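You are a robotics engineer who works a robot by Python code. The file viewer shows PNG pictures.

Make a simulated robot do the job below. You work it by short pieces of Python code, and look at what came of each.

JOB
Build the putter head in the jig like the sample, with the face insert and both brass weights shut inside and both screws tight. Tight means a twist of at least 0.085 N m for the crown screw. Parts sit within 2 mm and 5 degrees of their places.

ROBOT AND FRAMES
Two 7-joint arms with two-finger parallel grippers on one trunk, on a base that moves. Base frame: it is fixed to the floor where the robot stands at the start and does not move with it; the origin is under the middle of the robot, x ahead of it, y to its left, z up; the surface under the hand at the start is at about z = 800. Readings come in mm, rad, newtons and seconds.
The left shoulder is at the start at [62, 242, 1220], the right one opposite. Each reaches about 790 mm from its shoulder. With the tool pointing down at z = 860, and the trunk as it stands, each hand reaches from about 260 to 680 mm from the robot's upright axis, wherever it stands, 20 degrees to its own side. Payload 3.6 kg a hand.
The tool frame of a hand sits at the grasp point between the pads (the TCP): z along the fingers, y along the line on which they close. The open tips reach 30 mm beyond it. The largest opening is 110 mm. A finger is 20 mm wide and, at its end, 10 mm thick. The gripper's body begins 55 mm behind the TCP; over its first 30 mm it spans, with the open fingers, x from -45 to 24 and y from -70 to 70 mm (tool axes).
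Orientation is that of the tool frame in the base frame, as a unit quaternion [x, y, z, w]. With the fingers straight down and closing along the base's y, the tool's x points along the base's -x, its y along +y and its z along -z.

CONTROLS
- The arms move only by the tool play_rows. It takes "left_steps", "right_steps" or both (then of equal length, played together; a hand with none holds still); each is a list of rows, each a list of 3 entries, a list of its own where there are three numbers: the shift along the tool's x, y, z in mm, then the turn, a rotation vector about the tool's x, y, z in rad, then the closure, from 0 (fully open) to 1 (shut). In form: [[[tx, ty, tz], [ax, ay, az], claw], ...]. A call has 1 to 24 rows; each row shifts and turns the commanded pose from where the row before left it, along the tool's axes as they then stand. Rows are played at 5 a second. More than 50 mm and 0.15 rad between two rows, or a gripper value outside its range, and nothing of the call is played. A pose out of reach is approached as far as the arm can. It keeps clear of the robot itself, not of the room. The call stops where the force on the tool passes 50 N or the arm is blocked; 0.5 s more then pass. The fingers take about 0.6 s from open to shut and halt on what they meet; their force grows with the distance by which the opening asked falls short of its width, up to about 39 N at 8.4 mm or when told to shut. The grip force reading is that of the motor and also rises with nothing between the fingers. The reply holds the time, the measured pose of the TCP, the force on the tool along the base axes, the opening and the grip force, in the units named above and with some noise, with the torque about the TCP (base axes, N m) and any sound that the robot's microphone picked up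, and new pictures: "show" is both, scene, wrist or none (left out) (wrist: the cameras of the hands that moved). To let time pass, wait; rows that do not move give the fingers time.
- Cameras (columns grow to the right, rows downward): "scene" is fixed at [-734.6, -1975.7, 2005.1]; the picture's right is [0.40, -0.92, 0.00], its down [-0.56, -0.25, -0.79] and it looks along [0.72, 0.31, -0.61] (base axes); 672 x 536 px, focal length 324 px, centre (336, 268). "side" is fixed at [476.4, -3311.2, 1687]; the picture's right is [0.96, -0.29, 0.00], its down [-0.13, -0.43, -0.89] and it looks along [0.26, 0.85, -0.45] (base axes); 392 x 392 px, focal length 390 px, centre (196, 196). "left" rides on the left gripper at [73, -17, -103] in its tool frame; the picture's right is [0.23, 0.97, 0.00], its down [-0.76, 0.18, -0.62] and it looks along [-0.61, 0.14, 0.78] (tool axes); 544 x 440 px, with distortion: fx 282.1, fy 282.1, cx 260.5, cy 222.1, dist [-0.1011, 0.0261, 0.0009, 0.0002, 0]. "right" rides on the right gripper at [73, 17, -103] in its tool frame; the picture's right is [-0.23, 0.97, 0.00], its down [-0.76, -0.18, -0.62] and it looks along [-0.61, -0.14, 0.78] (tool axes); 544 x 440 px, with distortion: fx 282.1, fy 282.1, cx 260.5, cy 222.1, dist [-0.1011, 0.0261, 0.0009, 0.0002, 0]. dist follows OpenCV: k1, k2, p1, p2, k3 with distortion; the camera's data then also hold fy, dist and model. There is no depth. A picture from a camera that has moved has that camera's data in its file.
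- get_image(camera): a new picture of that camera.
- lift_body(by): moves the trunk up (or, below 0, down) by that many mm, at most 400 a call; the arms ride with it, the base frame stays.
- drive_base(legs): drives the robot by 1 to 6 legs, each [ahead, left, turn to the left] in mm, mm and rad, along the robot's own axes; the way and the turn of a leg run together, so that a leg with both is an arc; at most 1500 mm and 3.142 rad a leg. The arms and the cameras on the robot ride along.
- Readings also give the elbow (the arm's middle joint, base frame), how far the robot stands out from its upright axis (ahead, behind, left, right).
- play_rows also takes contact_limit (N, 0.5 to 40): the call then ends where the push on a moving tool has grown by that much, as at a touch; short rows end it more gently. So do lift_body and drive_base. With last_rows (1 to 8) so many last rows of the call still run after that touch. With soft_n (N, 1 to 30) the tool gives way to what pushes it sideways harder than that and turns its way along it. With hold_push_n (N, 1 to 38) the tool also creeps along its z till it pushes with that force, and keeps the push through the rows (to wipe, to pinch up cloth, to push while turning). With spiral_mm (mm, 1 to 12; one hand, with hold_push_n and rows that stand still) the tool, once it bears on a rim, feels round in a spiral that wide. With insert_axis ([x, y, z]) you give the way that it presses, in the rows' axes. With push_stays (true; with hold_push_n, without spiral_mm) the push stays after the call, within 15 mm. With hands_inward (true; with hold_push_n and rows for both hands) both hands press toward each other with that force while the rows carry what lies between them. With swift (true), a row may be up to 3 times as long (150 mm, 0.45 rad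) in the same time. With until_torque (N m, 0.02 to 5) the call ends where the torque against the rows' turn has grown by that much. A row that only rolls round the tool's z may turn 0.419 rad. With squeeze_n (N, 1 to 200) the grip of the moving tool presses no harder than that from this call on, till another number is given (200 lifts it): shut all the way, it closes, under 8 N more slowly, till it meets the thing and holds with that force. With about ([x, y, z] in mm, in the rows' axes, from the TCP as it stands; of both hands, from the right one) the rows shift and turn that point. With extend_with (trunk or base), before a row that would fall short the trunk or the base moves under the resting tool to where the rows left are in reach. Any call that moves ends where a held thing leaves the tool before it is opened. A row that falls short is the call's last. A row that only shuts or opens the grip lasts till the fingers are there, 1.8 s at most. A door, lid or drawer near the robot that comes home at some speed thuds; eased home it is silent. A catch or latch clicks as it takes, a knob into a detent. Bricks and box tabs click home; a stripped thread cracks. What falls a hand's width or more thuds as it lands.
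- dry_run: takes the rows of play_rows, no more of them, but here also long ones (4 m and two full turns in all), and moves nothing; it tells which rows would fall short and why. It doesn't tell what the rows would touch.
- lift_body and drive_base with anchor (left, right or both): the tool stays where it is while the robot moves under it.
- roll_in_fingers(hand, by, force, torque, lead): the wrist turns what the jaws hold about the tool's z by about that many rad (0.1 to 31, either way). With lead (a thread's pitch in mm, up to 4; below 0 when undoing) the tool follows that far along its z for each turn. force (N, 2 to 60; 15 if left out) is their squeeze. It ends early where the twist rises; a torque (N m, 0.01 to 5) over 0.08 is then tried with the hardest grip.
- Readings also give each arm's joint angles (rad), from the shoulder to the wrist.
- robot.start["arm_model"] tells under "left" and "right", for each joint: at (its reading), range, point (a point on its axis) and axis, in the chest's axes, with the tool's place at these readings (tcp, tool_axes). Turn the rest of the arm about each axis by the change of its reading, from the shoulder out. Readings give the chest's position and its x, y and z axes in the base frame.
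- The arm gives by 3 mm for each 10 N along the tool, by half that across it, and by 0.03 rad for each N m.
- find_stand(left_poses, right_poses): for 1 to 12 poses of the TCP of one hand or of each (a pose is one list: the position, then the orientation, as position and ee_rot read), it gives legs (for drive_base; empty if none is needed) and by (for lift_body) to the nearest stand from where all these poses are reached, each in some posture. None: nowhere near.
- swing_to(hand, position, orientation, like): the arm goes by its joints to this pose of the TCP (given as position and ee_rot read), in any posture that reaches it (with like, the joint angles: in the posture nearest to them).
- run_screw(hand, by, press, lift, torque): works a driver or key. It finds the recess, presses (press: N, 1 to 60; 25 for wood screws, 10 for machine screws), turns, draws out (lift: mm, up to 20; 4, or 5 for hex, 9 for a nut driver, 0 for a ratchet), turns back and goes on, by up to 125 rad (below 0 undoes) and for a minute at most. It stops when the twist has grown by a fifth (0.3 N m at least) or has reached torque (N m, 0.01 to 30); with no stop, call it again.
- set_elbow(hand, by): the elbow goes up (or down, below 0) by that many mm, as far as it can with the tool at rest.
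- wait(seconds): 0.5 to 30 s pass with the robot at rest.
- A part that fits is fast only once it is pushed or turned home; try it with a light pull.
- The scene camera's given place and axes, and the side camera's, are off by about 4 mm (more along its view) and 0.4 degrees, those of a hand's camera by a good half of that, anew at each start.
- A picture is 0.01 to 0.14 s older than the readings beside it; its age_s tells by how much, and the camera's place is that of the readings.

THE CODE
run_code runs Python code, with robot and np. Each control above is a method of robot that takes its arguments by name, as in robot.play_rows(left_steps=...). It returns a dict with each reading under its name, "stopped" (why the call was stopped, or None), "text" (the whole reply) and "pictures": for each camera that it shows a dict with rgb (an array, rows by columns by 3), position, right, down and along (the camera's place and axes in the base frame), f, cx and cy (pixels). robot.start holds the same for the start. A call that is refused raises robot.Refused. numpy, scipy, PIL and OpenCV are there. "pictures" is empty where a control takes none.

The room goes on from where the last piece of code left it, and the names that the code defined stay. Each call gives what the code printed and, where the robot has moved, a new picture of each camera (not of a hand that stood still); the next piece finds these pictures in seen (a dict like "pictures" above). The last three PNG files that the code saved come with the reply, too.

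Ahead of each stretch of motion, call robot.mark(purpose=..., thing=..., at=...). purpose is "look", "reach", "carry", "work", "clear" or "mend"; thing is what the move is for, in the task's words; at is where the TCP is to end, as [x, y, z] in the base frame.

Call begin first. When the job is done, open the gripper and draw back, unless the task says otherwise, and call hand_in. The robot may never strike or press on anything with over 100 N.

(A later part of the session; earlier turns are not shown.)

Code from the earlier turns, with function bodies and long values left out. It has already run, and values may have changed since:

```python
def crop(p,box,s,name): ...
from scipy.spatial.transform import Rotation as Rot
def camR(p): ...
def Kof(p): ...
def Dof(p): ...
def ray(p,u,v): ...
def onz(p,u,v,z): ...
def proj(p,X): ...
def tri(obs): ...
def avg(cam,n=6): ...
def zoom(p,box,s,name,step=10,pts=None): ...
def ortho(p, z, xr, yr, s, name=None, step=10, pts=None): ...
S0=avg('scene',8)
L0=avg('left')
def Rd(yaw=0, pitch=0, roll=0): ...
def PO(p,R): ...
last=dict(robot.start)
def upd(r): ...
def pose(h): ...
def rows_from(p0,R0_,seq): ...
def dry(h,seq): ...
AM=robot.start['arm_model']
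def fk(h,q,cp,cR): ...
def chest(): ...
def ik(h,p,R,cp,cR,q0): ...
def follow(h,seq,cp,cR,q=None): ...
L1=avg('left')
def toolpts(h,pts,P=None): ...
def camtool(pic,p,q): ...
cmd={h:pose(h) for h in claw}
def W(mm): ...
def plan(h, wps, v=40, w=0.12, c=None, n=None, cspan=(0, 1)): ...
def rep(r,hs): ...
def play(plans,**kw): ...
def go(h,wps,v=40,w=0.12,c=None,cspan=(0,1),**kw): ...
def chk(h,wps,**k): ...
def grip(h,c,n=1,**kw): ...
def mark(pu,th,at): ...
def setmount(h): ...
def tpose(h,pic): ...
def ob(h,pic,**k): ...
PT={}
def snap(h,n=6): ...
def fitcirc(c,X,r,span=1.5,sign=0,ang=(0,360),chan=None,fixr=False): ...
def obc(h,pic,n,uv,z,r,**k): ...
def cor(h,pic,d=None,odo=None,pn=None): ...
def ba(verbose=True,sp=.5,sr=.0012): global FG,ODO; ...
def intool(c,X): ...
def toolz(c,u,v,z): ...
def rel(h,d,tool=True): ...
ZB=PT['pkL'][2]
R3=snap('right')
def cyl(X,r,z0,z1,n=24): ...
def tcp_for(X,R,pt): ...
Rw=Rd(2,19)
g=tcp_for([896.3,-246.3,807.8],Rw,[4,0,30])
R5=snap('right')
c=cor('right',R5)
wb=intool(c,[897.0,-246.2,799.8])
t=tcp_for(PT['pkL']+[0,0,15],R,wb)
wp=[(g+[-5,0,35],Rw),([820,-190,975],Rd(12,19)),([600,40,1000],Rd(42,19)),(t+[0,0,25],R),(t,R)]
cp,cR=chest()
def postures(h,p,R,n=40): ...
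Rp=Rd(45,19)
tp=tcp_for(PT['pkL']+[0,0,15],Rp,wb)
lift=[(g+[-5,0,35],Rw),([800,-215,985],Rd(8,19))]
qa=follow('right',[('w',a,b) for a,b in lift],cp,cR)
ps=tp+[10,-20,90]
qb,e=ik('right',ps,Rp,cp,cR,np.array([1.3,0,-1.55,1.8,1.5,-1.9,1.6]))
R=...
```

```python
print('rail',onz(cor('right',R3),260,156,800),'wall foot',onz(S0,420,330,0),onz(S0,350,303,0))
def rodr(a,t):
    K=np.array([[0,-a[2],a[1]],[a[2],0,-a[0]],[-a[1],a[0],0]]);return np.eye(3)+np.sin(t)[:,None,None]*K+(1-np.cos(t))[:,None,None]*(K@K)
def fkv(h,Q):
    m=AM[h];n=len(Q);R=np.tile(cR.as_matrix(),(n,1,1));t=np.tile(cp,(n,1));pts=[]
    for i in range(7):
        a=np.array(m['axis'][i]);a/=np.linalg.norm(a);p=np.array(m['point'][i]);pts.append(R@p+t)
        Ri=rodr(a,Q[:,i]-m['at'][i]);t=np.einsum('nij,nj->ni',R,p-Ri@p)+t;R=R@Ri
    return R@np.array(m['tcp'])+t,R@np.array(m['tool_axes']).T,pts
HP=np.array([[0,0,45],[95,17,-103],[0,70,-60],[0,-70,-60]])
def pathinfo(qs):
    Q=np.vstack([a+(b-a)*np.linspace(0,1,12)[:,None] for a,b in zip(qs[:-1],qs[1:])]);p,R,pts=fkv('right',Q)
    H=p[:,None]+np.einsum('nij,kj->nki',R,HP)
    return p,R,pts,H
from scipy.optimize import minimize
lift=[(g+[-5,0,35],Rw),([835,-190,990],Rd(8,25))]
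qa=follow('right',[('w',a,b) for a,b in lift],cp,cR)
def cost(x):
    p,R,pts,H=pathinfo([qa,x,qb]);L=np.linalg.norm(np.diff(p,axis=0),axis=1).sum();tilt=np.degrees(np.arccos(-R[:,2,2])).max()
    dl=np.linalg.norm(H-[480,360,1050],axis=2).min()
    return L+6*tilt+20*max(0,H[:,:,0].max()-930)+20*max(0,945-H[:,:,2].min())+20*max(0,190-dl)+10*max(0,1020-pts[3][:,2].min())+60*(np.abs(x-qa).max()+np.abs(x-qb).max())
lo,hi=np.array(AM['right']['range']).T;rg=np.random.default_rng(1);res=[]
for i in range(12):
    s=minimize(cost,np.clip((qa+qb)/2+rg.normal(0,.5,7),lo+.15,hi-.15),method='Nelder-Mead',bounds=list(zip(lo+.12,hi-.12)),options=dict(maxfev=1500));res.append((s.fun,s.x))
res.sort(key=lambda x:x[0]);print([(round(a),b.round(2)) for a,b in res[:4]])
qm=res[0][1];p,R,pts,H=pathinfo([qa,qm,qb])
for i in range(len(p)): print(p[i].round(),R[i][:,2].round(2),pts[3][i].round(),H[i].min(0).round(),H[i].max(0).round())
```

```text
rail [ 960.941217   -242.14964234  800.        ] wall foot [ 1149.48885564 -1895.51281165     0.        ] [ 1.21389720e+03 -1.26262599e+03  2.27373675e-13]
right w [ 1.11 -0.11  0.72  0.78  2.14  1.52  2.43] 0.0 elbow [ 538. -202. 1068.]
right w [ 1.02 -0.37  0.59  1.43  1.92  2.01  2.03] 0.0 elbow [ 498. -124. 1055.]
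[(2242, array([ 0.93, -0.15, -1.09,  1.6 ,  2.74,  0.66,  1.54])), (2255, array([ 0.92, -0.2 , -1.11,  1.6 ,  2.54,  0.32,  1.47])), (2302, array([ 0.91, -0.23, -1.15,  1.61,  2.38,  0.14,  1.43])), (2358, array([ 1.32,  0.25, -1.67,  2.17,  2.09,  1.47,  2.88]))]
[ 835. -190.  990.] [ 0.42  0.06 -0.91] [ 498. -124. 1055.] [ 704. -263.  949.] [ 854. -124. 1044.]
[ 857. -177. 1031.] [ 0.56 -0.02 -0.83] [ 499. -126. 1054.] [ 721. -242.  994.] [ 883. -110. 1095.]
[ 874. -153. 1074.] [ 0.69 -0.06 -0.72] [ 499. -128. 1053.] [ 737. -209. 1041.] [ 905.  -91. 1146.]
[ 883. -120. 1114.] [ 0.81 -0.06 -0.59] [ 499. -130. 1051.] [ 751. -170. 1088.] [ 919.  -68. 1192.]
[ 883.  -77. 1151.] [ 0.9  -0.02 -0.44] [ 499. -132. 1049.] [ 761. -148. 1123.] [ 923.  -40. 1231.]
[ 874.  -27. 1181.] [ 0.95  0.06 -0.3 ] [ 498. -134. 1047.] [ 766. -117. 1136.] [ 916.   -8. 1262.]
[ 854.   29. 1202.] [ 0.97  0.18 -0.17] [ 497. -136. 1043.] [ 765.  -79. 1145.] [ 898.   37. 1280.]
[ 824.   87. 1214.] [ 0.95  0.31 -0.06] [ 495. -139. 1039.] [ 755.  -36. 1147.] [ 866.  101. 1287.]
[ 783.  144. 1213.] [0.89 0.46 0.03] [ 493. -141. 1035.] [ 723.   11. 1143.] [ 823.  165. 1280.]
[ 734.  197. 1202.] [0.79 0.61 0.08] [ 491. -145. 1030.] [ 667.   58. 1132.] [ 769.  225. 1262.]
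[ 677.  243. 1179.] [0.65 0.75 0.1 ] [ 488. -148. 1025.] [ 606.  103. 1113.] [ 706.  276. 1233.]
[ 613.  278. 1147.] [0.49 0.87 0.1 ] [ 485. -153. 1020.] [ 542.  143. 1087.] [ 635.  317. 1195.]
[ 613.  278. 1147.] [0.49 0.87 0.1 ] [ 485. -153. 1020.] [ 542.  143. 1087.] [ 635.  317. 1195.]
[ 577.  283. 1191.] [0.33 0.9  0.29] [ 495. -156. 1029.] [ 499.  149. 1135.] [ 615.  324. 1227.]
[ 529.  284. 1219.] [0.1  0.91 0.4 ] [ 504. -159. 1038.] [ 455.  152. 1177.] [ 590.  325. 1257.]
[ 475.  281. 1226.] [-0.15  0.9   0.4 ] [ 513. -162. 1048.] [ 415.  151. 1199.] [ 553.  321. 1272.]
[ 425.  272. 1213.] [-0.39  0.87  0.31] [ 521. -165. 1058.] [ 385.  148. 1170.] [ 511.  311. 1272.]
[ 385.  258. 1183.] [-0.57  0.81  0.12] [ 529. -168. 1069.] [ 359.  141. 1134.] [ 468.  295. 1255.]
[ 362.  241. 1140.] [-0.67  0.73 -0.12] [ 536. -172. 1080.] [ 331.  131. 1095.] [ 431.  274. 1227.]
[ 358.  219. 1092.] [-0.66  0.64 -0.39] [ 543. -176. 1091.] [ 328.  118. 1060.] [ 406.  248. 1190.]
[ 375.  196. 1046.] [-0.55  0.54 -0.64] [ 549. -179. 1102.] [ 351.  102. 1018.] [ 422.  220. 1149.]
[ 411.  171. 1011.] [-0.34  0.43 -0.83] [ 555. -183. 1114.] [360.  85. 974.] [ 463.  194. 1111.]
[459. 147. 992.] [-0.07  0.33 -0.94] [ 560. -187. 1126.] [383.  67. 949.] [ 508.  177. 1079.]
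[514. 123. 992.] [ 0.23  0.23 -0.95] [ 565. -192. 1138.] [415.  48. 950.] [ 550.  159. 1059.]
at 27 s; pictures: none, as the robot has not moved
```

```python
lift=[(g+[-5,0,35],Rw),([865,-240,945],Rd(2,25))]
qa=follow('right',[('w',a,b) for a,b in lift],cp,cR)
def cost(x):
    qs=[qa]+list(x.reshape(-1,7))+[qb]
    p,R,pts,H=pathinfo(qs);L=np.linalg.norm(np.diff(p,axis=0),axis=1).sum();tilt=np.degrees(np.arccos(-R[:,2,2])).max()
    dl=np.linalg.norm(H[:,:,:2]-[470,400],axis=2).min();dc=np.linalg.norm(H[:,:,:2]-[200,-30],axis=2).min()
    zmin=np.where(H[:,:,0]>700,880,945)
    return L+6*tilt+20*max(0,H[:,:,0].max()-945)+20*max(0,(zmin-H[:,:,2]).max())+10*max(0,215-dl)+10*max(0,225-dc)+10*max(0,1020-pts[3][:,2].min())+80*np.abs(np.diff(qs,axis=0)).max(1).sum()
out={}
for k in (1,2):
    res=[]
    for i in range(8):
        x0=np.concatenate([np.clip(qa+(qb-qa)*(j+1)/(k+1)+rg.normal(0,.4,7),lo+.15,hi-.15) for j in range(k)])
        s=minimize(cost,x0,method='SLSQP',bounds=list(zip(lo+.12,hi-.12))*k,options=dict(maxiter=80,eps=1e-3));res.append((s.fun,s.x))
    res.sort(key=lambda x:x[0]);print([(round(a),b.round(2)) for a,b in res[:2]]);out[k]=res[0][1].reshape(-1,7)
    p,R,pts,H=pathinfo([qa]+list(out[k])+[qb])
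    for i in range(1,len(p),2): print(p[i].round(),R[i][:,2].round(2),pts[3][i].round(),H[i].min(0).round(),H[i].max(0).round())
```

```text
right w [ 1.11 -0.11  0.72  0.78  2.14  1.52  2.43] 0.0 elbow [ 538. -202. 1068.]
right w [ 1.03 -0.25  0.67  1.23  2.06  1.77  2.21] 0.0 elbow [ 515. -161. 1052.]
[(2050, array([ 0.6 ,  1.08, -0.58,  1.66,  2.66,  0.55,  1.1 ])), (2056, array([ 0.58,  1.11, -0.53,  1.59,  2.74,  0.51,  0.99]))]
[ 881. -310.  972.] [ 0.53 -0.17 -0.83] [ 519. -196. 1040.] [ 745. -366.  935.] [ 905. -232. 1041.]
[ 898. -411. 1044.] [ 0.68 -0.47 -0.57] [ 516. -266. 1024.] [ 757. -432. 1018.] [ 928. -338. 1131.]
[ 903. -452. 1114.] [ 0.79 -0.57 -0.25] [ 501. -336. 1020.] [ 765. -478. 1061.] [ 938. -414. 1196.]
[ 904. -443. 1150.] [ 0.89 -0.46  0.01] [ 476. -402. 1029.] [ 773. -471. 1095.] [ 944. -376. 1204.]
[ 896. -410. 1133.] [ 0.97 -0.22  0.08] [ 446. -461. 1051.] [ 779. -462. 1108.] [ 940. -331. 1210.]
[ 865. -385. 1066.] [ 1.    0.04 -0.05] [ 412. -510. 1088.] [ 767. -455. 1052.] [ 910. -319. 1167.]
[ 860. -281. 1074.] [0.94 0.33 0.03] [ 431. -489. 1073.] [ 756. -364. 1050.] [ 903. -238. 1166.]
[ 790.  -85. 1089.] [0.58 0.81 0.09] [ 471. -438. 1054.] [ 698. -171. 1047.] [ 816.  -49. 1170.]
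[ 666.   53. 1082.] [ 0.04  1.   -0.07] [ 509. -380. 1054.] [ 603.  -42. 1034.] [ 710.   98. 1165.]
[ 552.  114. 1043.] [-0.33  0.83 -0.44] [ 541. -318. 1070.] [ 503.   22. 1013.] [ 588.  152. 1138.]
[501. 123. 998.] [-0.26  0.49 -0.83] [ 560. -254. 1099.] [435.  40. 960.] [ 540.  147. 1096.]
[514. 123. 992.] [ 0.23  0.23 -0.95] [ 565. -192. 1138.] [415.  48. 950.] [ 550.  159. 1059.]
[(1776, array([ 0.95, -0.01, -1.01,  0.94,  1.67,  1.55,  2.07,  0.92,  0.51,
       -0.89,  1.56,  2.22, -0.91,  0.8 ])), (1796, array([ 0.94,  0.08, -0.91,  1.21,  1.78,  1.55,  2.35,  0.9 ,  0.49,
       -0.76,  1.32,  2.49, -0.92,  1.23]))]
[ 875. -232.  964.] [ 0.45 -0.1  -0.89] [ 516. -164. 1051.] [ 743. -295.  924.] [ 896. -158. 1030.]
[ 891. -209.  997.] [ 0.54 -0.32 -0.78] [ 517. -170. 1049.] [ 755. -247.  962.] [ 915. -133. 1080.]
[ 898. -175. 1019.] [ 0.64 -0.48 -0.6 ] [ 516. -175. 1045.] [ 761. -196.  992.] [ 927. -110. 1109.]
[ 897. -134. 1027.] [ 0.75 -0.54 -0.37] [ 513. -180. 1039.] [ 761. -158.  984.] [ 931.  -92. 1114.]
[ 886.  -89. 1018.] [ 0.86 -0.5  -0.13] [ 509. -187. 1031.] [ 753. -119.  962.] [ 925.  -39. 1090.]
[866. -46. 991.] [ 0.93 -0.35  0.09] [ 504. -196. 1021.] [736. -85. 934.] [ 908.   20. 1038.]
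[ 880.  -30. 1004.] [ 0.97 -0.19  0.12] [ 507. -211. 1020.] [758. -78. 956.] [ 923.   38. 1058.]
[ 888.    7. 1027.] [0.97 0.17 0.16] [ 511. -240. 1020.] [ 780.  -70. 1003.] [ 932.   64. 1099.]
[ 869.   42. 1043.] [0.85 0.51 0.15] [ 513. -270. 1022.] [ 767.  -48. 1019.] [ 907.   71. 1123.]
[ 824.   65. 1052.] [0.61 0.79 0.09] [ 514. -299. 1025.] [ 721.  -19. 1003.] [ 851.  100. 1127.]
[ 761.   67. 1050.] [ 0.29  0.96 -0.02] [ 512. -328. 1030.] [658.  -8. 989.] [ 775.  110. 1113.]
[ 692.   44. 1039.] [-0.04  0.98 -0.19] [ 508. -357. 1038.] [602. -56. 981.] [ 698.   89. 1119.]
[ 658.   69. 1036.] [-0.15  0.95 -0.27] [ 517. -341. 1043.] [580. -37. 985.] [ 668.  112. 1119.]
[ 597.  103. 1025.] [-0.31  0.83 -0.47] [ 534. -311. 1056.] [537.  -7. 991.] [ 626.  140. 1115.]
[ 551.  118. 1009.] [-0.34  0.66 -0.67] [ 547. -280. 1072.] [497.  15. 979.] [ 595.  148. 1101.]
[523. 123. 995.] [-0.25  0.48 -0.84] [ 557. -250. 1092.] [462.  31. 957.] [ 574.  144. 1083.]
[513. 122. 988.] [-0.04  0.32 -0.95] [ 563. -220. 1114.] [434.  42. 945.] [ 561.  153. 1072.]
[514. 123. 992.] [ 0.23  0.23 -0.95] [ 565. -192. 1138.] [415.  48. 950.] [ 550.  159. 1059.]
at 27 s; pictures: none, as the robot has not moved
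```

```python
print('room corner',onz(cor('left',L0),411,184,0),onz(cor('left',L1),392,182,0))
mark('carry','brass weight',tp)
r=go('right',lift,v=30)
R6=snap('right',3);zoom(R6,(210,120,310,220),9,'a.png',5)
qm=out[1][0]
p,R,pts,H=pathinfo([np.array(last['right_joint angles']),qm,qb]);print(H.reshape(-1,3).max(0),H.reshape(-1,3).min(0),pts[3][:,2].min())
```

```text
room corner [ 851.72070681 1057.40181218    0.        ] [ 856.34721566 1056.64504587    0.        ]
t 28.8 stopped None {"right joints allow a turn about the tool's z of": [0.873, -5.76]}
right p [ 864.9 -241.4  944.7] err [-0.1 -1.4 -0.3] rot err [ 0.09 -0.07  0.25] F [0.3, 0.4, -0.8] M [0.01, 0.02, 0.04] w 16.7 g 14.4 q [1.026, -0.243, 0.654, 1.234, 2.073, 1.784, 2.211] elb [512.9, -164.6, 1051.1]
tcp by cam [ 863.03 -239.99  942.91] minus cmd [-1.97  0.01 -2.09] rot err [0.17 0.12 0.16]
[ 944.14569103  159.00537259 1208.99553879] [ 414.62640427 -476.72211097  904.23675302] 1019.3576962219297
at 29 s; pictures: scene, right, side, a.png
```

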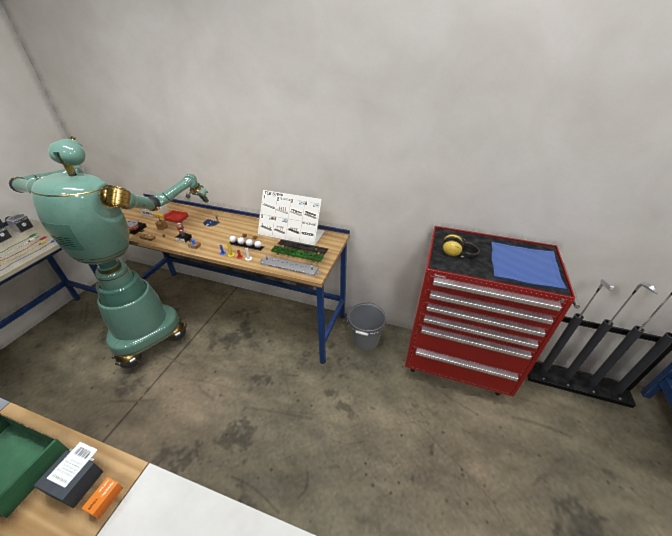

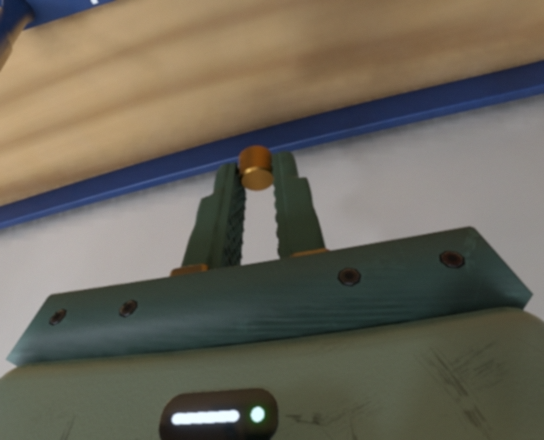

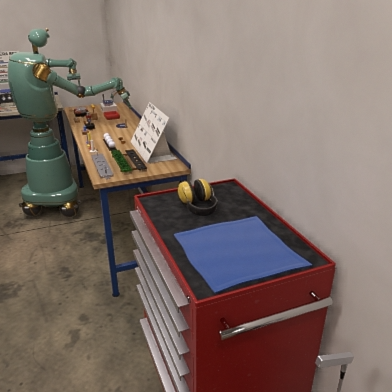

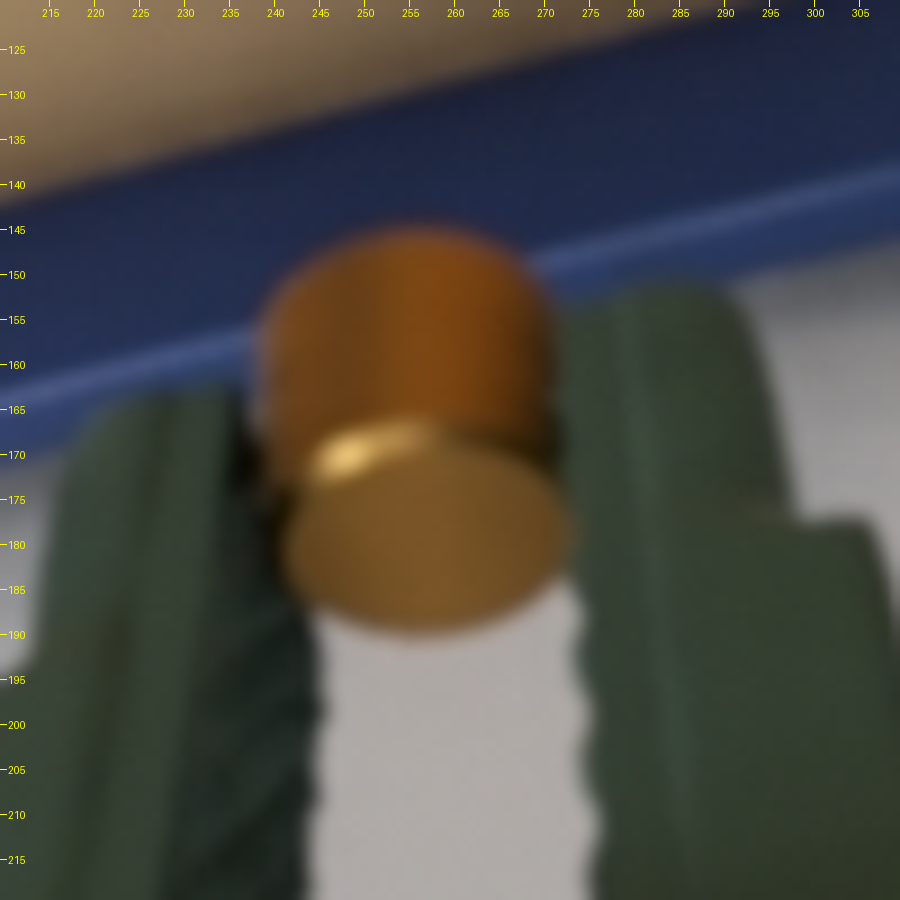

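```python
pre=[([815,-255,990],Rd(2,28))]
qa=follow('right',[('w',a,b) for a,b in pre],cp,cR)
def cost(x):
    qs=[qa]+list(x.reshape(-1,7))+[qb]
    p,R,pts,H=pathinfo(qs);L=np.linalg.norm(np.diff(p,axis=0),axis=1).sum();tilt=np.degrees(np.arccos(-R[:,2,2])).max()
    dl=np.linalg.norm(H[:,:,:2]-[470,400],axis=2).min();dc=np.linalg.norm(H[:,:,:2]-[200,-30],axis=2).min()
    zmin=np.where(H[:,:,0]>700,880,945)
    return L+6*tilt+20*max(0,H[:,:,0].max()-895)+20*max(0,(zmin-H[:,:,2]).max())+10*max(0,215-dl)+10*max(0,225-dc)+10*max(0,1020-pts[3][:,2].min())+80*np.abs(np.diff(qs,axis=0)).max(1).sum()
s=minimize(cost,qm,method='SLSQP',bounds=list(zip(lo+.2,hi-.2)),options=dict(maxiter=150,eps=1e-3));qm=s.x;print(s.fun,qm.round(2))
p,R,pts,H=pathinfo([qa,qm,qb])
for i in range(1,len(p),2): print(p[i].round(),R[i][:,2].round(2),pts[3][i].round(),H[i].min(0).round(),H[i].max(0).round())
def dev(p):
    d=(p[-1]-p[0])/np.linalg.norm(p[-1]-p[0]);x=p-p[0];return np.linalg.norm(x-np.outer(np.clip(x@d,0,np.linalg.norm(p[-1]-p[0])),d),axis=1).max()
print(dev(p[:12]),dev(p[12:]));chk('right',pre)
```

```text
right w [ 0.94 -0.32  0.62  1.61  1.95  2.05  1.96] 0.0 elbow [ 492. -142. 1033.]
2112.728486210734 [ 0.79  1.04 -0.79  1.95  2.41  0.9   0.55]
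[ 833. -306. 1035.] [ 0.58 -0.18 -0.8 ] [ 501. -175. 1027.] [ 694. -362.  999.] [ 859. -230. 1104.]
[ 851. -368. 1134.] [ 0.73 -0.47 -0.49] [ 511. -245. 1020.] [ 710. -389. 1105.] [ 884. -304. 1221.]
[ 855. -373. 1215.] [ 0.83 -0.55 -0.12] [ 509. -314. 1023.] [ 718. -398. 1156.] [ 892. -327. 1289.]
[ 855. -337. 1250.] [ 0.89 -0.42  0.17] [ 496. -381. 1037.] [ 723. -367. 1200.] [ 895. -257. 1300.]
[ 849. -291. 1223.] [ 0.95 -0.15  0.27] [ 472. -443. 1061.] [ 724. -350. 1200.] [ 892. -213. 1288.]
[ 828. -269. 1142.] [0.98 0.11 0.14] [ 439. -496. 1095.] [ 709. -326. 1085.] [ 872. -225. 1206.]
[ 812. -180. 1154.] [0.89 0.39 0.22] [ 458. -474. 1083.] [ 681. -250. 1090.] [ 853. -155. 1205.]
[ 730.  -18. 1161.] [0.49 0.84 0.24] [ 494. -425. 1071.] [ 607.  -99. 1087.] [ 752.   19. 1206.]
[ 612.   89. 1131.] [-0.02  1.    0.01] [ 526. -370. 1072.] [ 527.  -16. 1063.] [ 632.  134. 1197.]
[ 516.  131. 1067.] [-0.34  0.84 -0.41] [ 550. -311. 1085.] [ 461.   20. 1029.] [ 540.  169. 1156.]
[ 484.  129. 1006.] [-0.24  0.51 -0.82] [ 564. -251. 1108.] [421.  37. 969.] [ 532.  152. 1094.]
[514. 123. 992.] [ 0.23  0.23 -0.95] [ 565. -192. 1138.] [415.  48. 950.] [ 550.  159. 1059.]
135.50236457404614 129.12513695948059
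right 4 every row is in reach
at 29 s; pictures: scene, side
```

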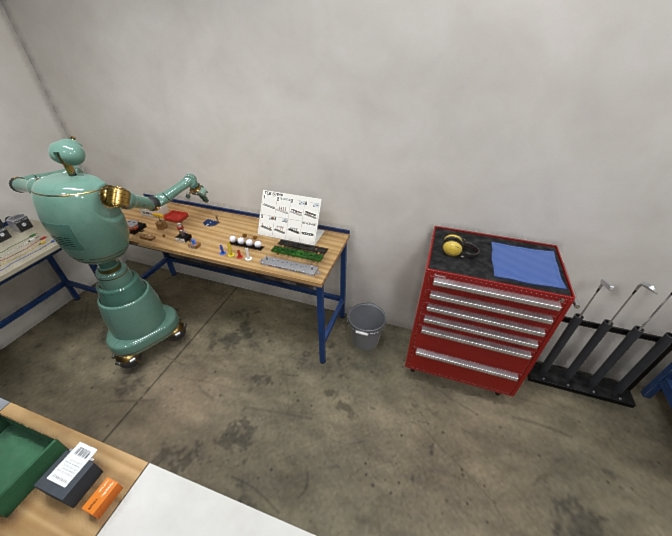

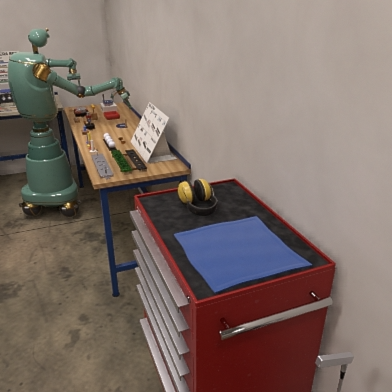

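```python
def swing(h,p,R,q):
    r=upd(robot.swing_to(hand=h,position=[float(x) for x in p],orientation=[float(x) for x in R.as_quat()],like=[float(x) for x in q]))
    cmd[h]=(np.array(p,float),R);rep(r,[h]);return r
r=go('right',pre,v=35)
pm,Rm_,_=fk('right',qm,cp,cR)
r=swing('right',pm,Rm_,qm)
p,R,pts,H=pathinfo([np.array(last['right_joint angles']),qb]);print(H.reshape(-1,3).max(0),H.reshape(-1,3).min(0),pts[3][:,2].min(),dev(p))
```

```text
t 30.2 stopped None {"right joints allow a turn about the tool's z of": [1.047, -5.76]}
right p [ 815.6 -255.1  989.5] err [ 0.6 -0.1 -0.5] rot err [ 0.09 -0.13  0.03] F [0.3, -0.3, -0.3] M [0.01, -0.02, 0.01] w 16.7 g 15.0 q [0.871, -0.206, 0.466, 1.607, 2.04, 2.14, 2.04] elb [489.8, -172.3, 1017.0]
Traceback (most recent call last):
  File "code36", line 7, in <module>
    r=swing('right',pm,Rm_,qm)
  File "code36", line 3, in swing
    r=upd(robot.swing_to(hand=h,position=[float(x) for x in p],orientation=[float(x) for x in R.as_quat()],like=[float(x) for x in q]))
          ~~~~~~~~~~~~~~^^^^^^^^^^^^^^^^^^^^^^^^^^^^^^^^^^^^^^^^^^^^^^^^^^^^^^^^^^^^^^^^^^^^^^^^^^^^^^^^^^^^^^^^^^^^^^^^^^^^^^^^^^^^^^
Refused: it found no way there; nothing moved
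at 30 s; pictures: scene, right, side
```

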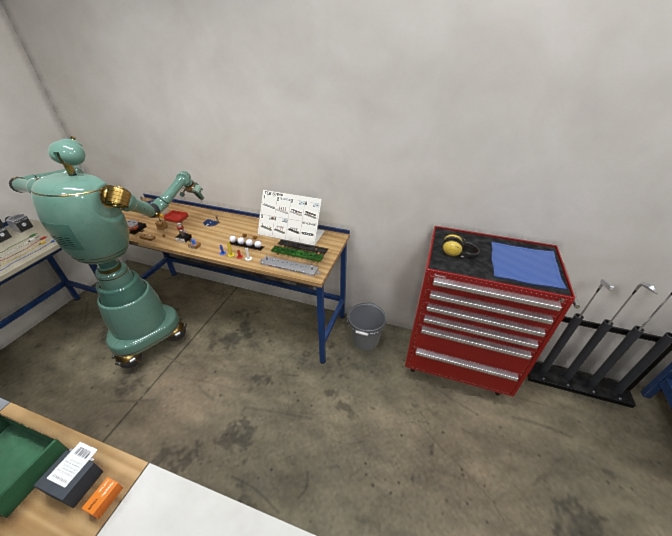

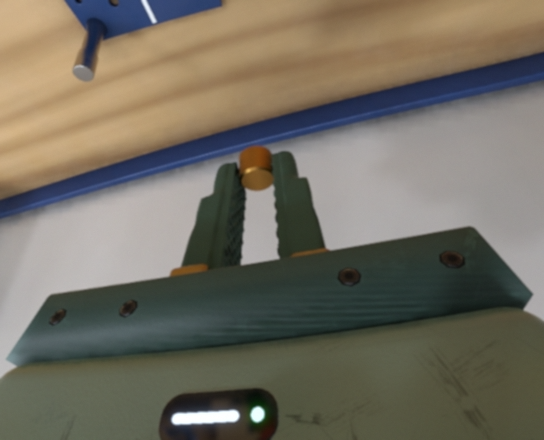

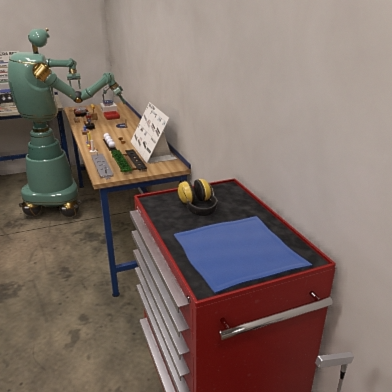

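```python
qa=np.array(last['right_joint angles'])
p,R,pts,H=pathinfo([qa,qm]);print(dev(p),p[:,2].min(),H[:,:,0].max())
def jseq(qs,n):
    Q=np.vstack([a+(b-a)*np.linspace(0,1,k+1)[1:,None] for a,b,k in zip(qs[:-1],qs[1:],n)]);p,R,_=fkv('right',Q)
    return [(a,Rot.from_matrix(b)) for a,b in zip(p,R)]
print(dry('right',jseq([qa,qm],[10])))
print(dry('right',jseq([qa,qm,qb],[8,14])+[(tp,Rp)]))
print(dry('right',[(pm,Rm_)]))
```

```text
106.61365569920817 989.7652850909628 898.8756255789469
every row is in reach
every row is in reach
right hand would fall short: row 1 (row 1: joint 2, 5, 7 at its end (1 is at the shoulder); short by 50.0 mm and 0.82 rad; another posture of the arm reaches the last pose; with extend_with the robot looks for a place from which the rows are in reach)
at 30 s; pictures: scene, side
```

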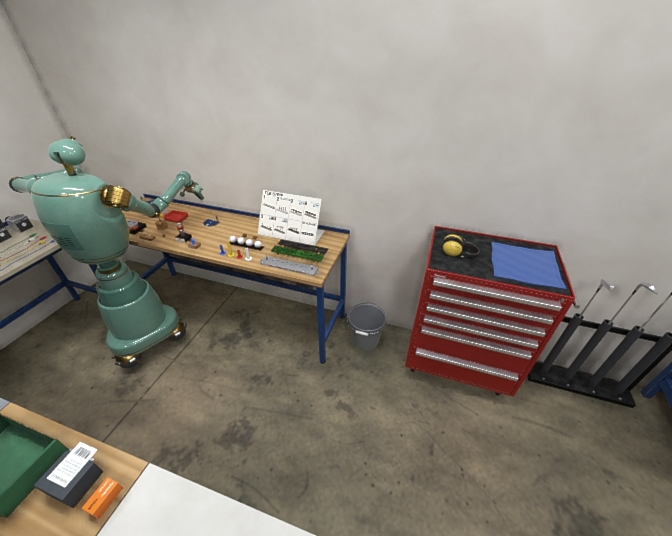

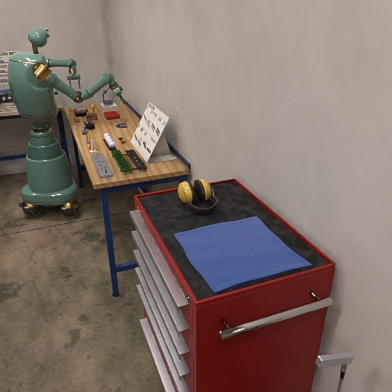

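```python
sh=fk('right',qa,cp,cR)[2][1]
def elbowclear(seq):
    m=1e9;zm=1e9
    for p,R,*_ in seq:
        w=np.array(p)-R.apply([0,0,190]);d=np.linalg.norm(w-sh);u=(w-sh)/d;a=(313**2-290**2+d*d)/(2*d);rr=np.sqrt(max(313**2-a*a,0))
        e1=np.cross(u,[0,0,1]);e1/=np.linalg.norm(e1);e2=np.cross(u,e1);t=np.linspace(0,2*np.pi,60)[:,None]
        E=sh+a*u+rr*(np.cos(t)*e1+np.sin(t)*e2)
        m=min(m,min(np.linalg.norm(E-o,axis=1).min() for o in([548,-293,912],[590,-100,918],[586,-25,918])));zm=min(zm,E[:,2].min())
    return round(m),round(zm)
def trial(wp):
    rows,seq=plan('right',wp);sub=[seq[i][:2] for i in np.linspace(0,len(seq)-1,min(21,len(seq))).round().astype(int)]
    t=dry('right',sub+[(tp,Rp),([500,0,980],Rd(30)),([510,-158,838],Rd(20))]);return len(seq),elbowclear(seq),t[:75]
print(trial(jseq([qa,qm,qb],[6,6])))
for P,yaw,th in [([760,-80,1130],50,90),([760,-80,1170],50,105),([790,-170,1170],30,105),([720,0,1130],65,90),([720,0,1170],65,105),([760,-80,1100],50,75),([660,60,1100],80,80),([790,-170,1220],30,120),([760,-80,1220],50,120)]:
    print(P,yaw,th,trial([(P,Rd(yaw,th)),(ps,Rp)]))
```

```text
(63, (103, 938), 'every row is in reach')
[760, -80, 1130] 50 90 (24, (103, 946), 'right hand would fall short: row 8, 9, 10, 11, 12, 13, 14, 15, 16, 17, 18, ')
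[760, -80, 1170] 50 105 (28, (103, 943), 'right hand would fall short: row 8, 9, 10, 11, 12, 13, 14, 15, 16, 17, 18, ')
[790, -170, 1170] 30 105 (27, (103, 938), 'right hand would fall short: row 8, 9, 10, 11, 12, 13, 14, 15, 16, 17, 18, ')
[720, 0, 1130] 65 90 (26, (103, 948), 'right hand would fall short: row 8, 9, 10, 11, 12, 13, 14, 15, 22, 23, 24 (')
[720, 0, 1170] 65 105 (29, (103, 947), 'right hand would fall short: row 7, 8, 9, 10, 11, 12, 13, 14, 15, 22, 23, 2')
[760, -80, 1100] 50 75 (21, (103, 953), 'right hand would fall short: row 10, 11, 12, 13, 22, 23, 24 (row 10: the ar')
[660, 60, 1100] 80 80 (26, (103, 950), 'right hand would fall short: row 8, 9, 10, 11, 12, 13, 14, 15, 22, 23, 24 (')
[790, -170, 1220] 30 120 (31, (103, 945), 'right hand would fall short: row 7, 8, 9, 10, 11, 12, 13, 14, 15, 16, 17, 1')
[760, -80, 1220] 50 120 (32, (103, 949), 'right hand would fall short: row 7, 8, 9, 10, 11, 12, 13, 14, 15, 16, 17, 1')
at 30 s; pictures: scene, side
```

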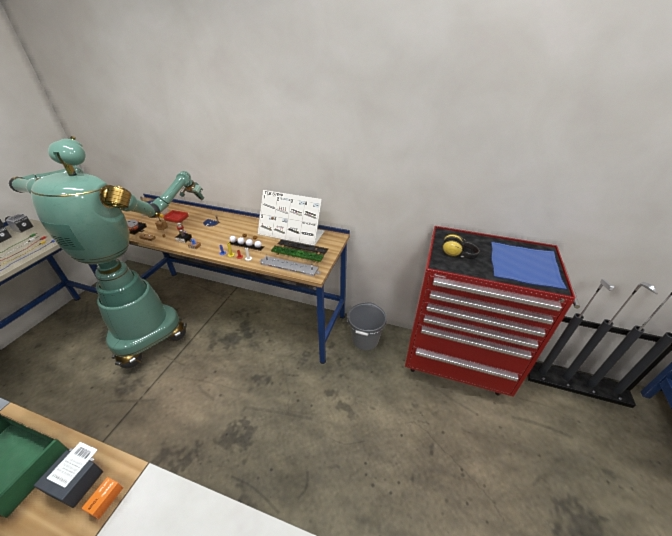

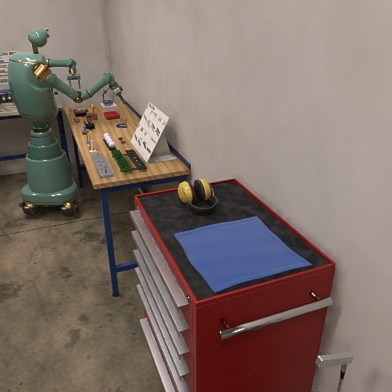

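```python
import time
def wpose(w,yaw,th): R=Rd(yaw,th);return (np.array(w)+R.apply([0,0,190]),R)
t0=time.time();good=[]
for y1,t1 in [(0,80),(0,100),(-15,90),(15,100),(0,120)]:
  for w1 in ([650,-250,1130],[650,-150,1100]):
    for y2,t2 in [(50,75),(55,95),(75,70)]:
        wp=[wpose(w1,y1,t1),wpose([600,-90,1100],y2,t2),(ps,Rp)]
        n,ec,t=trial(wp);xm=max((a+b.apply([0,0,45]))[0] for a,b,_ in plan('right',wp)[1]);print(y1,t1,w1,y2,t2,n,ec,round(xm),t[24:])
        if t.startswith('every'): good.append((n,wp))
print(time.time()-t0)
```

```text
0 80 [650, -250, 1130] 50 75 29 (103, 937) 881 ort: row 8, 9, 10, 11, 12, 13, 14, 15, 22, 23, 24 (
0 80 [650, -250, 1130] 55 95 33 (103, 936) 881 ort: row 7, 8, 9, 10, 11, 12, 13, 14, 15, 23, 24 (r
0 80 [650, -250, 1130] 75 70 30 (103, 933) 881 ort: row 7, 8, 9, 10, 11, 12, 13, 14, 15, 16, 23, 2
0 80 [650, -150, 1100] 50 75 26 (103, 937) 881 ort: row 11, 12, 13, 14, 15, 23, 24 (row 11: joint 
0 80 [650, -150, 1100] 55 95 29 (103, 937) 881 ort: row 9, 10, 11, 12, 13, 14, 15, 23, 24 (row 9: 
0 80 [650, -150, 1100] 75 70 30 (103, 935) 881 ort: row 9, 10, 11, 12, 13, 14, 15, 16, 17, 23, 24 
0 100 [650, -250, 1130] 50 75 33 (103, 936) 882 ort: row 9, 10, 11, 12, 13, 14, 15, 16, 23, 24 (row
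0 100 [650, -250, 1130] 55 95 37 (103, 937) 882 ort: row 8, 9, 10, 11, 12, 13, 14, 15, 16, 23, 24 (
0 100 [650, -250, 1130] 75 70 33 (103, 932) 882 ort: row 8, 9, 10, 11, 12, 13, 14, 15, 16, 17, 23, 
0 100 [650, -150, 1100] 50 75 29 (103, 937) 882 ort: row 12, 13, 14, 15, 16, 23, 24 (row 12: joint 
0 100 [650, -150, 1100] 55 95 32 (103, 937) 882 ort: row 10, 11, 12, 13, 14, 15, 16, 23, 24 (row 10
0 100 [650, -150, 1100] 75 70 33 (103, 933) 882 ort: row 10, 11, 12, 13, 14, 15, 16, 17, 23, 24 (ro
-15 90 [650, -250, 1130] 50 75 32 (103, 935) 877 ort: row 11, 12, 13, 14, 15, 16, 23, 24 (row 11: jo
-15 90 [650, -250, 1130] 55 95 36 (103, 933) 877 ort: row 9, 10, 11, 12, 13, 14, 15, 16, 23, 24 (row
-15 90 [650, -250, 1130] 75 70 34 (103, 929) 877 ort: row 9, 10, 11, 12, 13, 14, 15, 16, 17, 18, 23,
-15 90 [650, -150, 1100] 50 75 30 (103, 936) 877 ort: row 7, 8, 9, 13, 14, 15, 16, 23, 24 (row 7: th
-15 90 [650, -150, 1100] 55 95 33 (103, 935) 877 ort: row 7, 8, 9, 11, 12, 13, 14, 15, 16, 23, 24 (r
-15 90 [650, -150, 1100] 75 70 34 (103, 931) 877 ort: row 7, 8, 11, 12, 13, 14, 15, 16, 17, 18, 23, 
15 100 [650, -250, 1130] 50 75 30 (103, 937) 874 ort: row 7, 8, 9, 10, 11, 12, 13, 14, 15, 16, 17, 1
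15 100 [650, -250, 1130] 55 95 34 (103, 936) 874 ort: row 7, 8, 9, 10, 11, 12, 13, 14, 15, 16, 17, 1
15 100 [650, -250, 1130] 75 70 32 (103, 934) 874 ort: row 7, 8, 9, 10, 11, 12, 13, 14, 15, 16, 17, 1
15 100 [650, -150, 1100] 50 75 28 (103, 937) 874 ort: row 9, 10, 11, 12, 13, 14, 15, 16, 23, 24 (row
15 100 [650, -150, 1100] 55 95 30 (103, 937) 874 ort: row 8, 9, 10, 11, 12, 13, 14, 15, 16, 23, 24 (
15 100 [650, -150, 1100] 75 70 31 (103, 935) 874 ort: row 8, 9, 10, 11, 12, 13, 14, 15, 16, 17, 23, 
0 120 [650, -250, 1130] 50 75 35 (103, 933) 860 ort: row 9, 10, 11, 12, 13, 14, 15, 16, 17, 23, 24 
0 120 [650, -250, 1130] 55 95 40 (103, 936) 860 ort: row 8, 9, 10, 11, 12, 13, 14, 15, 16, 17, 23, 
0 120 [650, -250, 1130] 75 70 37 (103, 929) 860 ort: row 8, 9, 10, 11, 12, 13, 14, 15, 16, 17, 18, 
0 120 [650, -150, 1100] 50 75 34 (103, 935) 860 ort: row 9, 11, 12, 13, 14, 15, 16, 17, 23, 24 (row
0 120 [650, -150, 1100] 55 95 36 (103, 936) 860 ort: row 9, 10, 11, 12, 13, 14, 15, 16, 17, 23, 24 
0 120 [650, -150, 1100] 75 70 37 (103, 931) 860 ort: row 8, 10, 11, 12, 13, 14, 15, 16, 17, 18, 23,
24.116591453552246
at 30 s; pictures: scene, side
```

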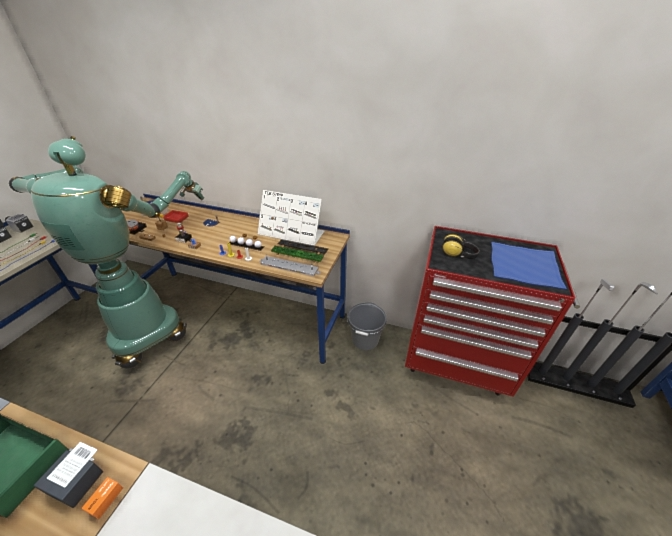

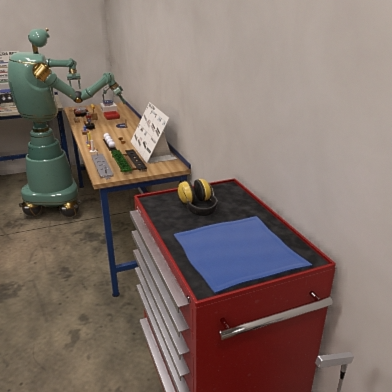

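```python
def cost(x):
    qs=[qa]+list(x.reshape(-1,7))+[qb]
    p,R,pts,H=pathinfo(qs);dp=np.linalg.norm(np.diff(p,axis=0),axis=1);dr=np.arccos(np.clip((np.einsum('nij,nij->n',R[:-1],R[1:])-1)/2,-1,1))
    dl=np.linalg.norm(H[:,:,:2]-[470,400],axis=2).min();dc=np.linalg.norm(H[:,:,:2]-[200,-30],axis=2).min()
    zmin=np.where(H[:,:,0]>700,900,945)
    return 30*np.maximum(dp/45,dr/.14).sum()+.5*dp.sum()+20*max(0,H[:,:,0].max()-915)+20*max(0,(zmin-H[:,:,2]).max())+10*max(0,215-dl)+10*max(0,225-dc)+10*max(0,990-pts[3][:,2].min())+60*np.linalg.norm(np.diff(qs,axis=0),axis=1).sum()
cands=[]
for k in (1,2):
    res=[]
    for i in range(8):
        x0=np.concatenate([np.clip(qa+(qb-qa)*(j+1)/(k+1)+rg.normal(0,.4,7),lo+.25,hi-.25) for j in range(k)])
        s=minimize(cost,x0,method='SLSQP',bounds=list(zip(lo+.2,hi-.2))*k,options=dict(maxiter=80,eps=1e-3));res.append((s.fun,s.x))
    res.sort(key=lambda x:x[0])
    for f_,x in res[:5]:
        qs=[qa]+list(x.reshape(-1,7))+[qb];wp=jseq(qs,[12//(k+1)]*(k+1));tr=trial(wp);print(round(f_),x.round(2),tr);cands.append((tr,qs,wp))
```

```text
2226 [ 0.77  0.34 -0.79  1.81  1.83 -1.06  1.41] (57, (103, 943), 'right hand would fall short: row 20, 21, 22, 23, 24 (row 20: joint 2, 7 at ')
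2227 [ 0.71  0.45 -0.84  1.9   1.71 -0.78  1.5 ] (57, (103, 928), 'right hand would fall short: row 20, 21, 22, 23, 24 (row 20: joint 2, 7 at ')
2228 [ 0.68  0.51 -0.82  1.91  1.63 -0.32  1.74] (57, (103, 926), 'right hand would fall short: row 20, 21, 22, 23, 24 (row 20: joint 2, 7 at ')
2235 [ 0.7   0.4  -0.53  1.95  2.04 -0.91  1.61] (56, (103, 950), 'every row is in reach')
2236 [ 0.68  0.49 -0.66  1.75  1.73 -0.41  1.7 ] (58, (103, 939), 'right hand would fall short: row 20, 21, 22, 23, 24 (row 20: joint 2, 7 at ')
2122 [ 0.8   0.08 -0.73  1.43  1.68  1.45  2.1   0.75  0.58 -0.92  1.89  1.58
 -0.4   1.8 ] (58, (103, 925), 'right hand would fall short: row 20, 21, 22, 23, 24 (row 20: joint 2, 7 at ')
2123 [ 0.8   0.18 -0.92  1.43  1.51  1.5   2.05  0.85  0.71 -1.01  1.89  1.41
 -0.12  1.83] (58, (103, 928), 'every row is in reach')
2125 [ 0.81  0.13 -0.88  1.34  1.52  1.48  2.07  0.71  0.58 -0.91  1.83  1.39
 -0.26  1.86] (58, (103, 924), 'every row is in reach')
2128 [ 0.8   0.09 -0.89  1.3   1.38  1.47  2.08  1.    0.44 -1.11  1.82  1.55
 -0.69  1.67] (57, (103, 945), 'every row is in reach')
2131 [ 0.76 -0.15 -0.72  1.3   1.43  1.28  2.07  0.92  0.51 -0.97  1.77  1.69
 -0.57  1.73] (57, (103, 947), 'right hand would fall short: row 20, 21, 22, 23, 24 (row 20: joint 2, 7 at ')
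at 30 s; pictures: scene, side
```

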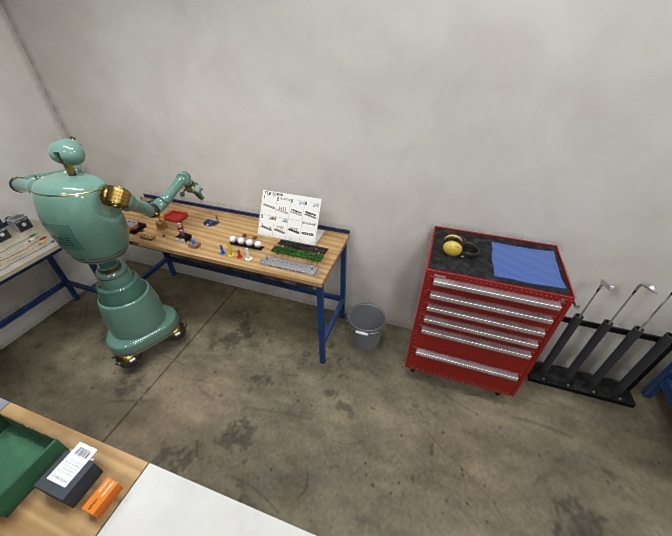

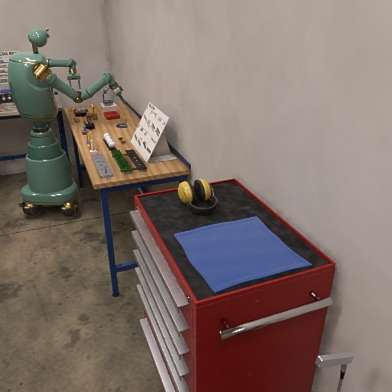

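```python
for yaw in (-20,0,20,40,60,80,100):
    R=Rd(yaw,19);t=tcp_for(PT['pkR']+[0,0,15],R,wb)
    wp=[([620,10,995],Rd(yaw*.8,19)),(t+[8,-8,35],R),(t,R),(t-[0,0,22],R),(t+[-6,6,-22],R)]
    print(yaw,t.round(),end=' ');chk('right',wp)
```

```text
-20 [506. 108. 902.] right 16 right hand would fall short: row 7, 8, 9, 10, 11, 12, 13 (row 7: joint 6, 7 at its end (1 is at the shoulder); short by 14.0 mm and 0.017 rad; another posture of the arm reaches the last pose; with extend_with the robot looks for a place from which the rows are in reach)
0 [506. 105. 902.] right 16 right hand would fall short: row 9, 10, 11, 12 (row 9: joint 6, 7 at its end (1 is at the shoulder); short by 30.0 mm and 0.017 rad; another posture of the arm reaches the last pose; with extend_with the robot looks for a place from which the rows are in reach)
20 [506. 103. 902.] right 16 right hand would fall short: row 15, 16 (row 15: the arm would meet the robot's body; short by 7.0 mm and 0.0 rad; another posture of the arm reaches the last pose; with extend_with the robot looks for a place from which the rows are in reach)
40 [507. 100. 902.] right 16 every row is in reach
60 [509.  99. 902.] right 16 every row is in reach
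80 [511.  98. 902.] right 17 every row is in reach
100 [514.  97. 902.] right 19 every row is in reach
at 30 s; pictures: scene, side
```

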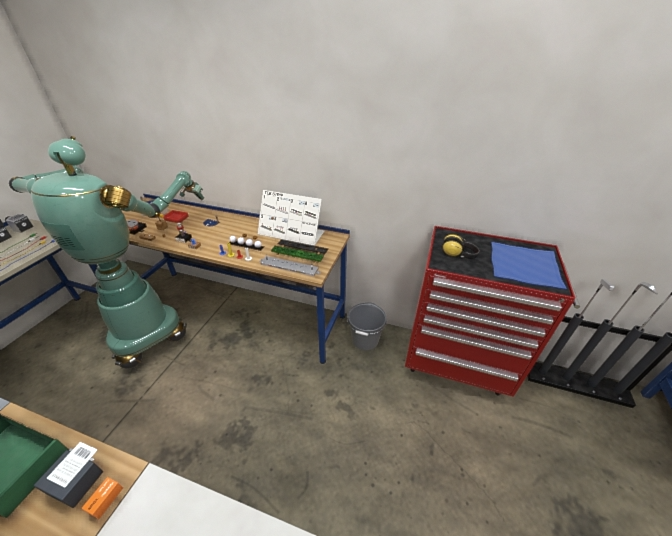

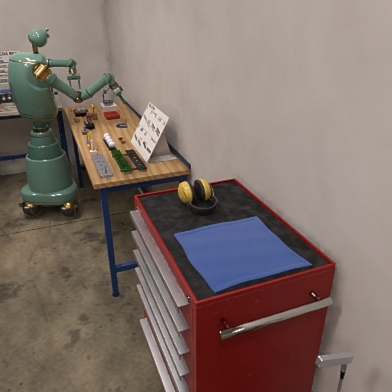

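```python
Rp=Rd(65,19);tp=tcp_for(PT['pkR']+[0,0,12],Rp,wb)
wp=[([620,10,995],Rd(52,19)),(tp+[8,-8,35],Rp),(tp,Rp)]
chk('right',wp+[(tp-[0,0,20],Rp)]);print(elbowclear(plan('right',wp)[1]))
mark('carry','brass weight',tp-[0,0,16])
r=go('right',wp[:1],v=35)
R7=snap('right',4)
r=go('right',wp[1:],v=28)
R8=snap('right');c=cor('right',R8)
zoom(c,(150,60,370,240),6,'a.png',10,pts=cyl(PT['pkR'],9.2,ZB,ZB)+cyl(PT['pkL'],9.2,ZB,ZB)+cyl(PT['hL'],3,ZB,ZB,8));zoom(R7,(0,0,544,300),2.5,'b.png',20)
```

```text
right 16 every row is in reach
(103, 932)
t 33.6 stopped None {"right joints allow a turn about the tool's z of": [0.873, -5.411]}
right p [618.7   7.9 994.5] err [-1.3 -2.1 -0.5] rot err [-0.25 -0.07 -0.1 ] F [-0.4, 0.7, -0.7] M [0.01, 0.0, 0.01] w 16.7 g 14.1 q [0.77, 0.075, -0.653, 1.955, 2.454, 2.786, 2.115] elb [475.0, -236.5, 985.8]
tcp by cam [617.96   9.08 994.24] minus cmd [-2.04 -0.92 -0.76] rot err [-0.16  0.04 -0.15]
t 35.8 stopped None {"right joints allow a turn about the tool's z of": [0.0, -5.585]}
right p [508.3  96.5 898.3] err [-1.1 -1.8 -0.8] rot err [ 0.26  0.33 -0.03] F [0.1, 0.6, -0.5] M [0.0, -0.01, 0.04] w 16.7 g 14.2 q [0.401, -0.15, -0.829, 1.902, 2.403, 2.382, 2.208] elb [358.8, -179.3, 930.0]
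tcp by cam [508.16  96.75 899.1 ] minus cmd [-1.27 -1.57 -0.04] rot err [ 0.19  0.46 -0.22]
at 36 s; pictures: scene, right, side, a.png, b.png
```

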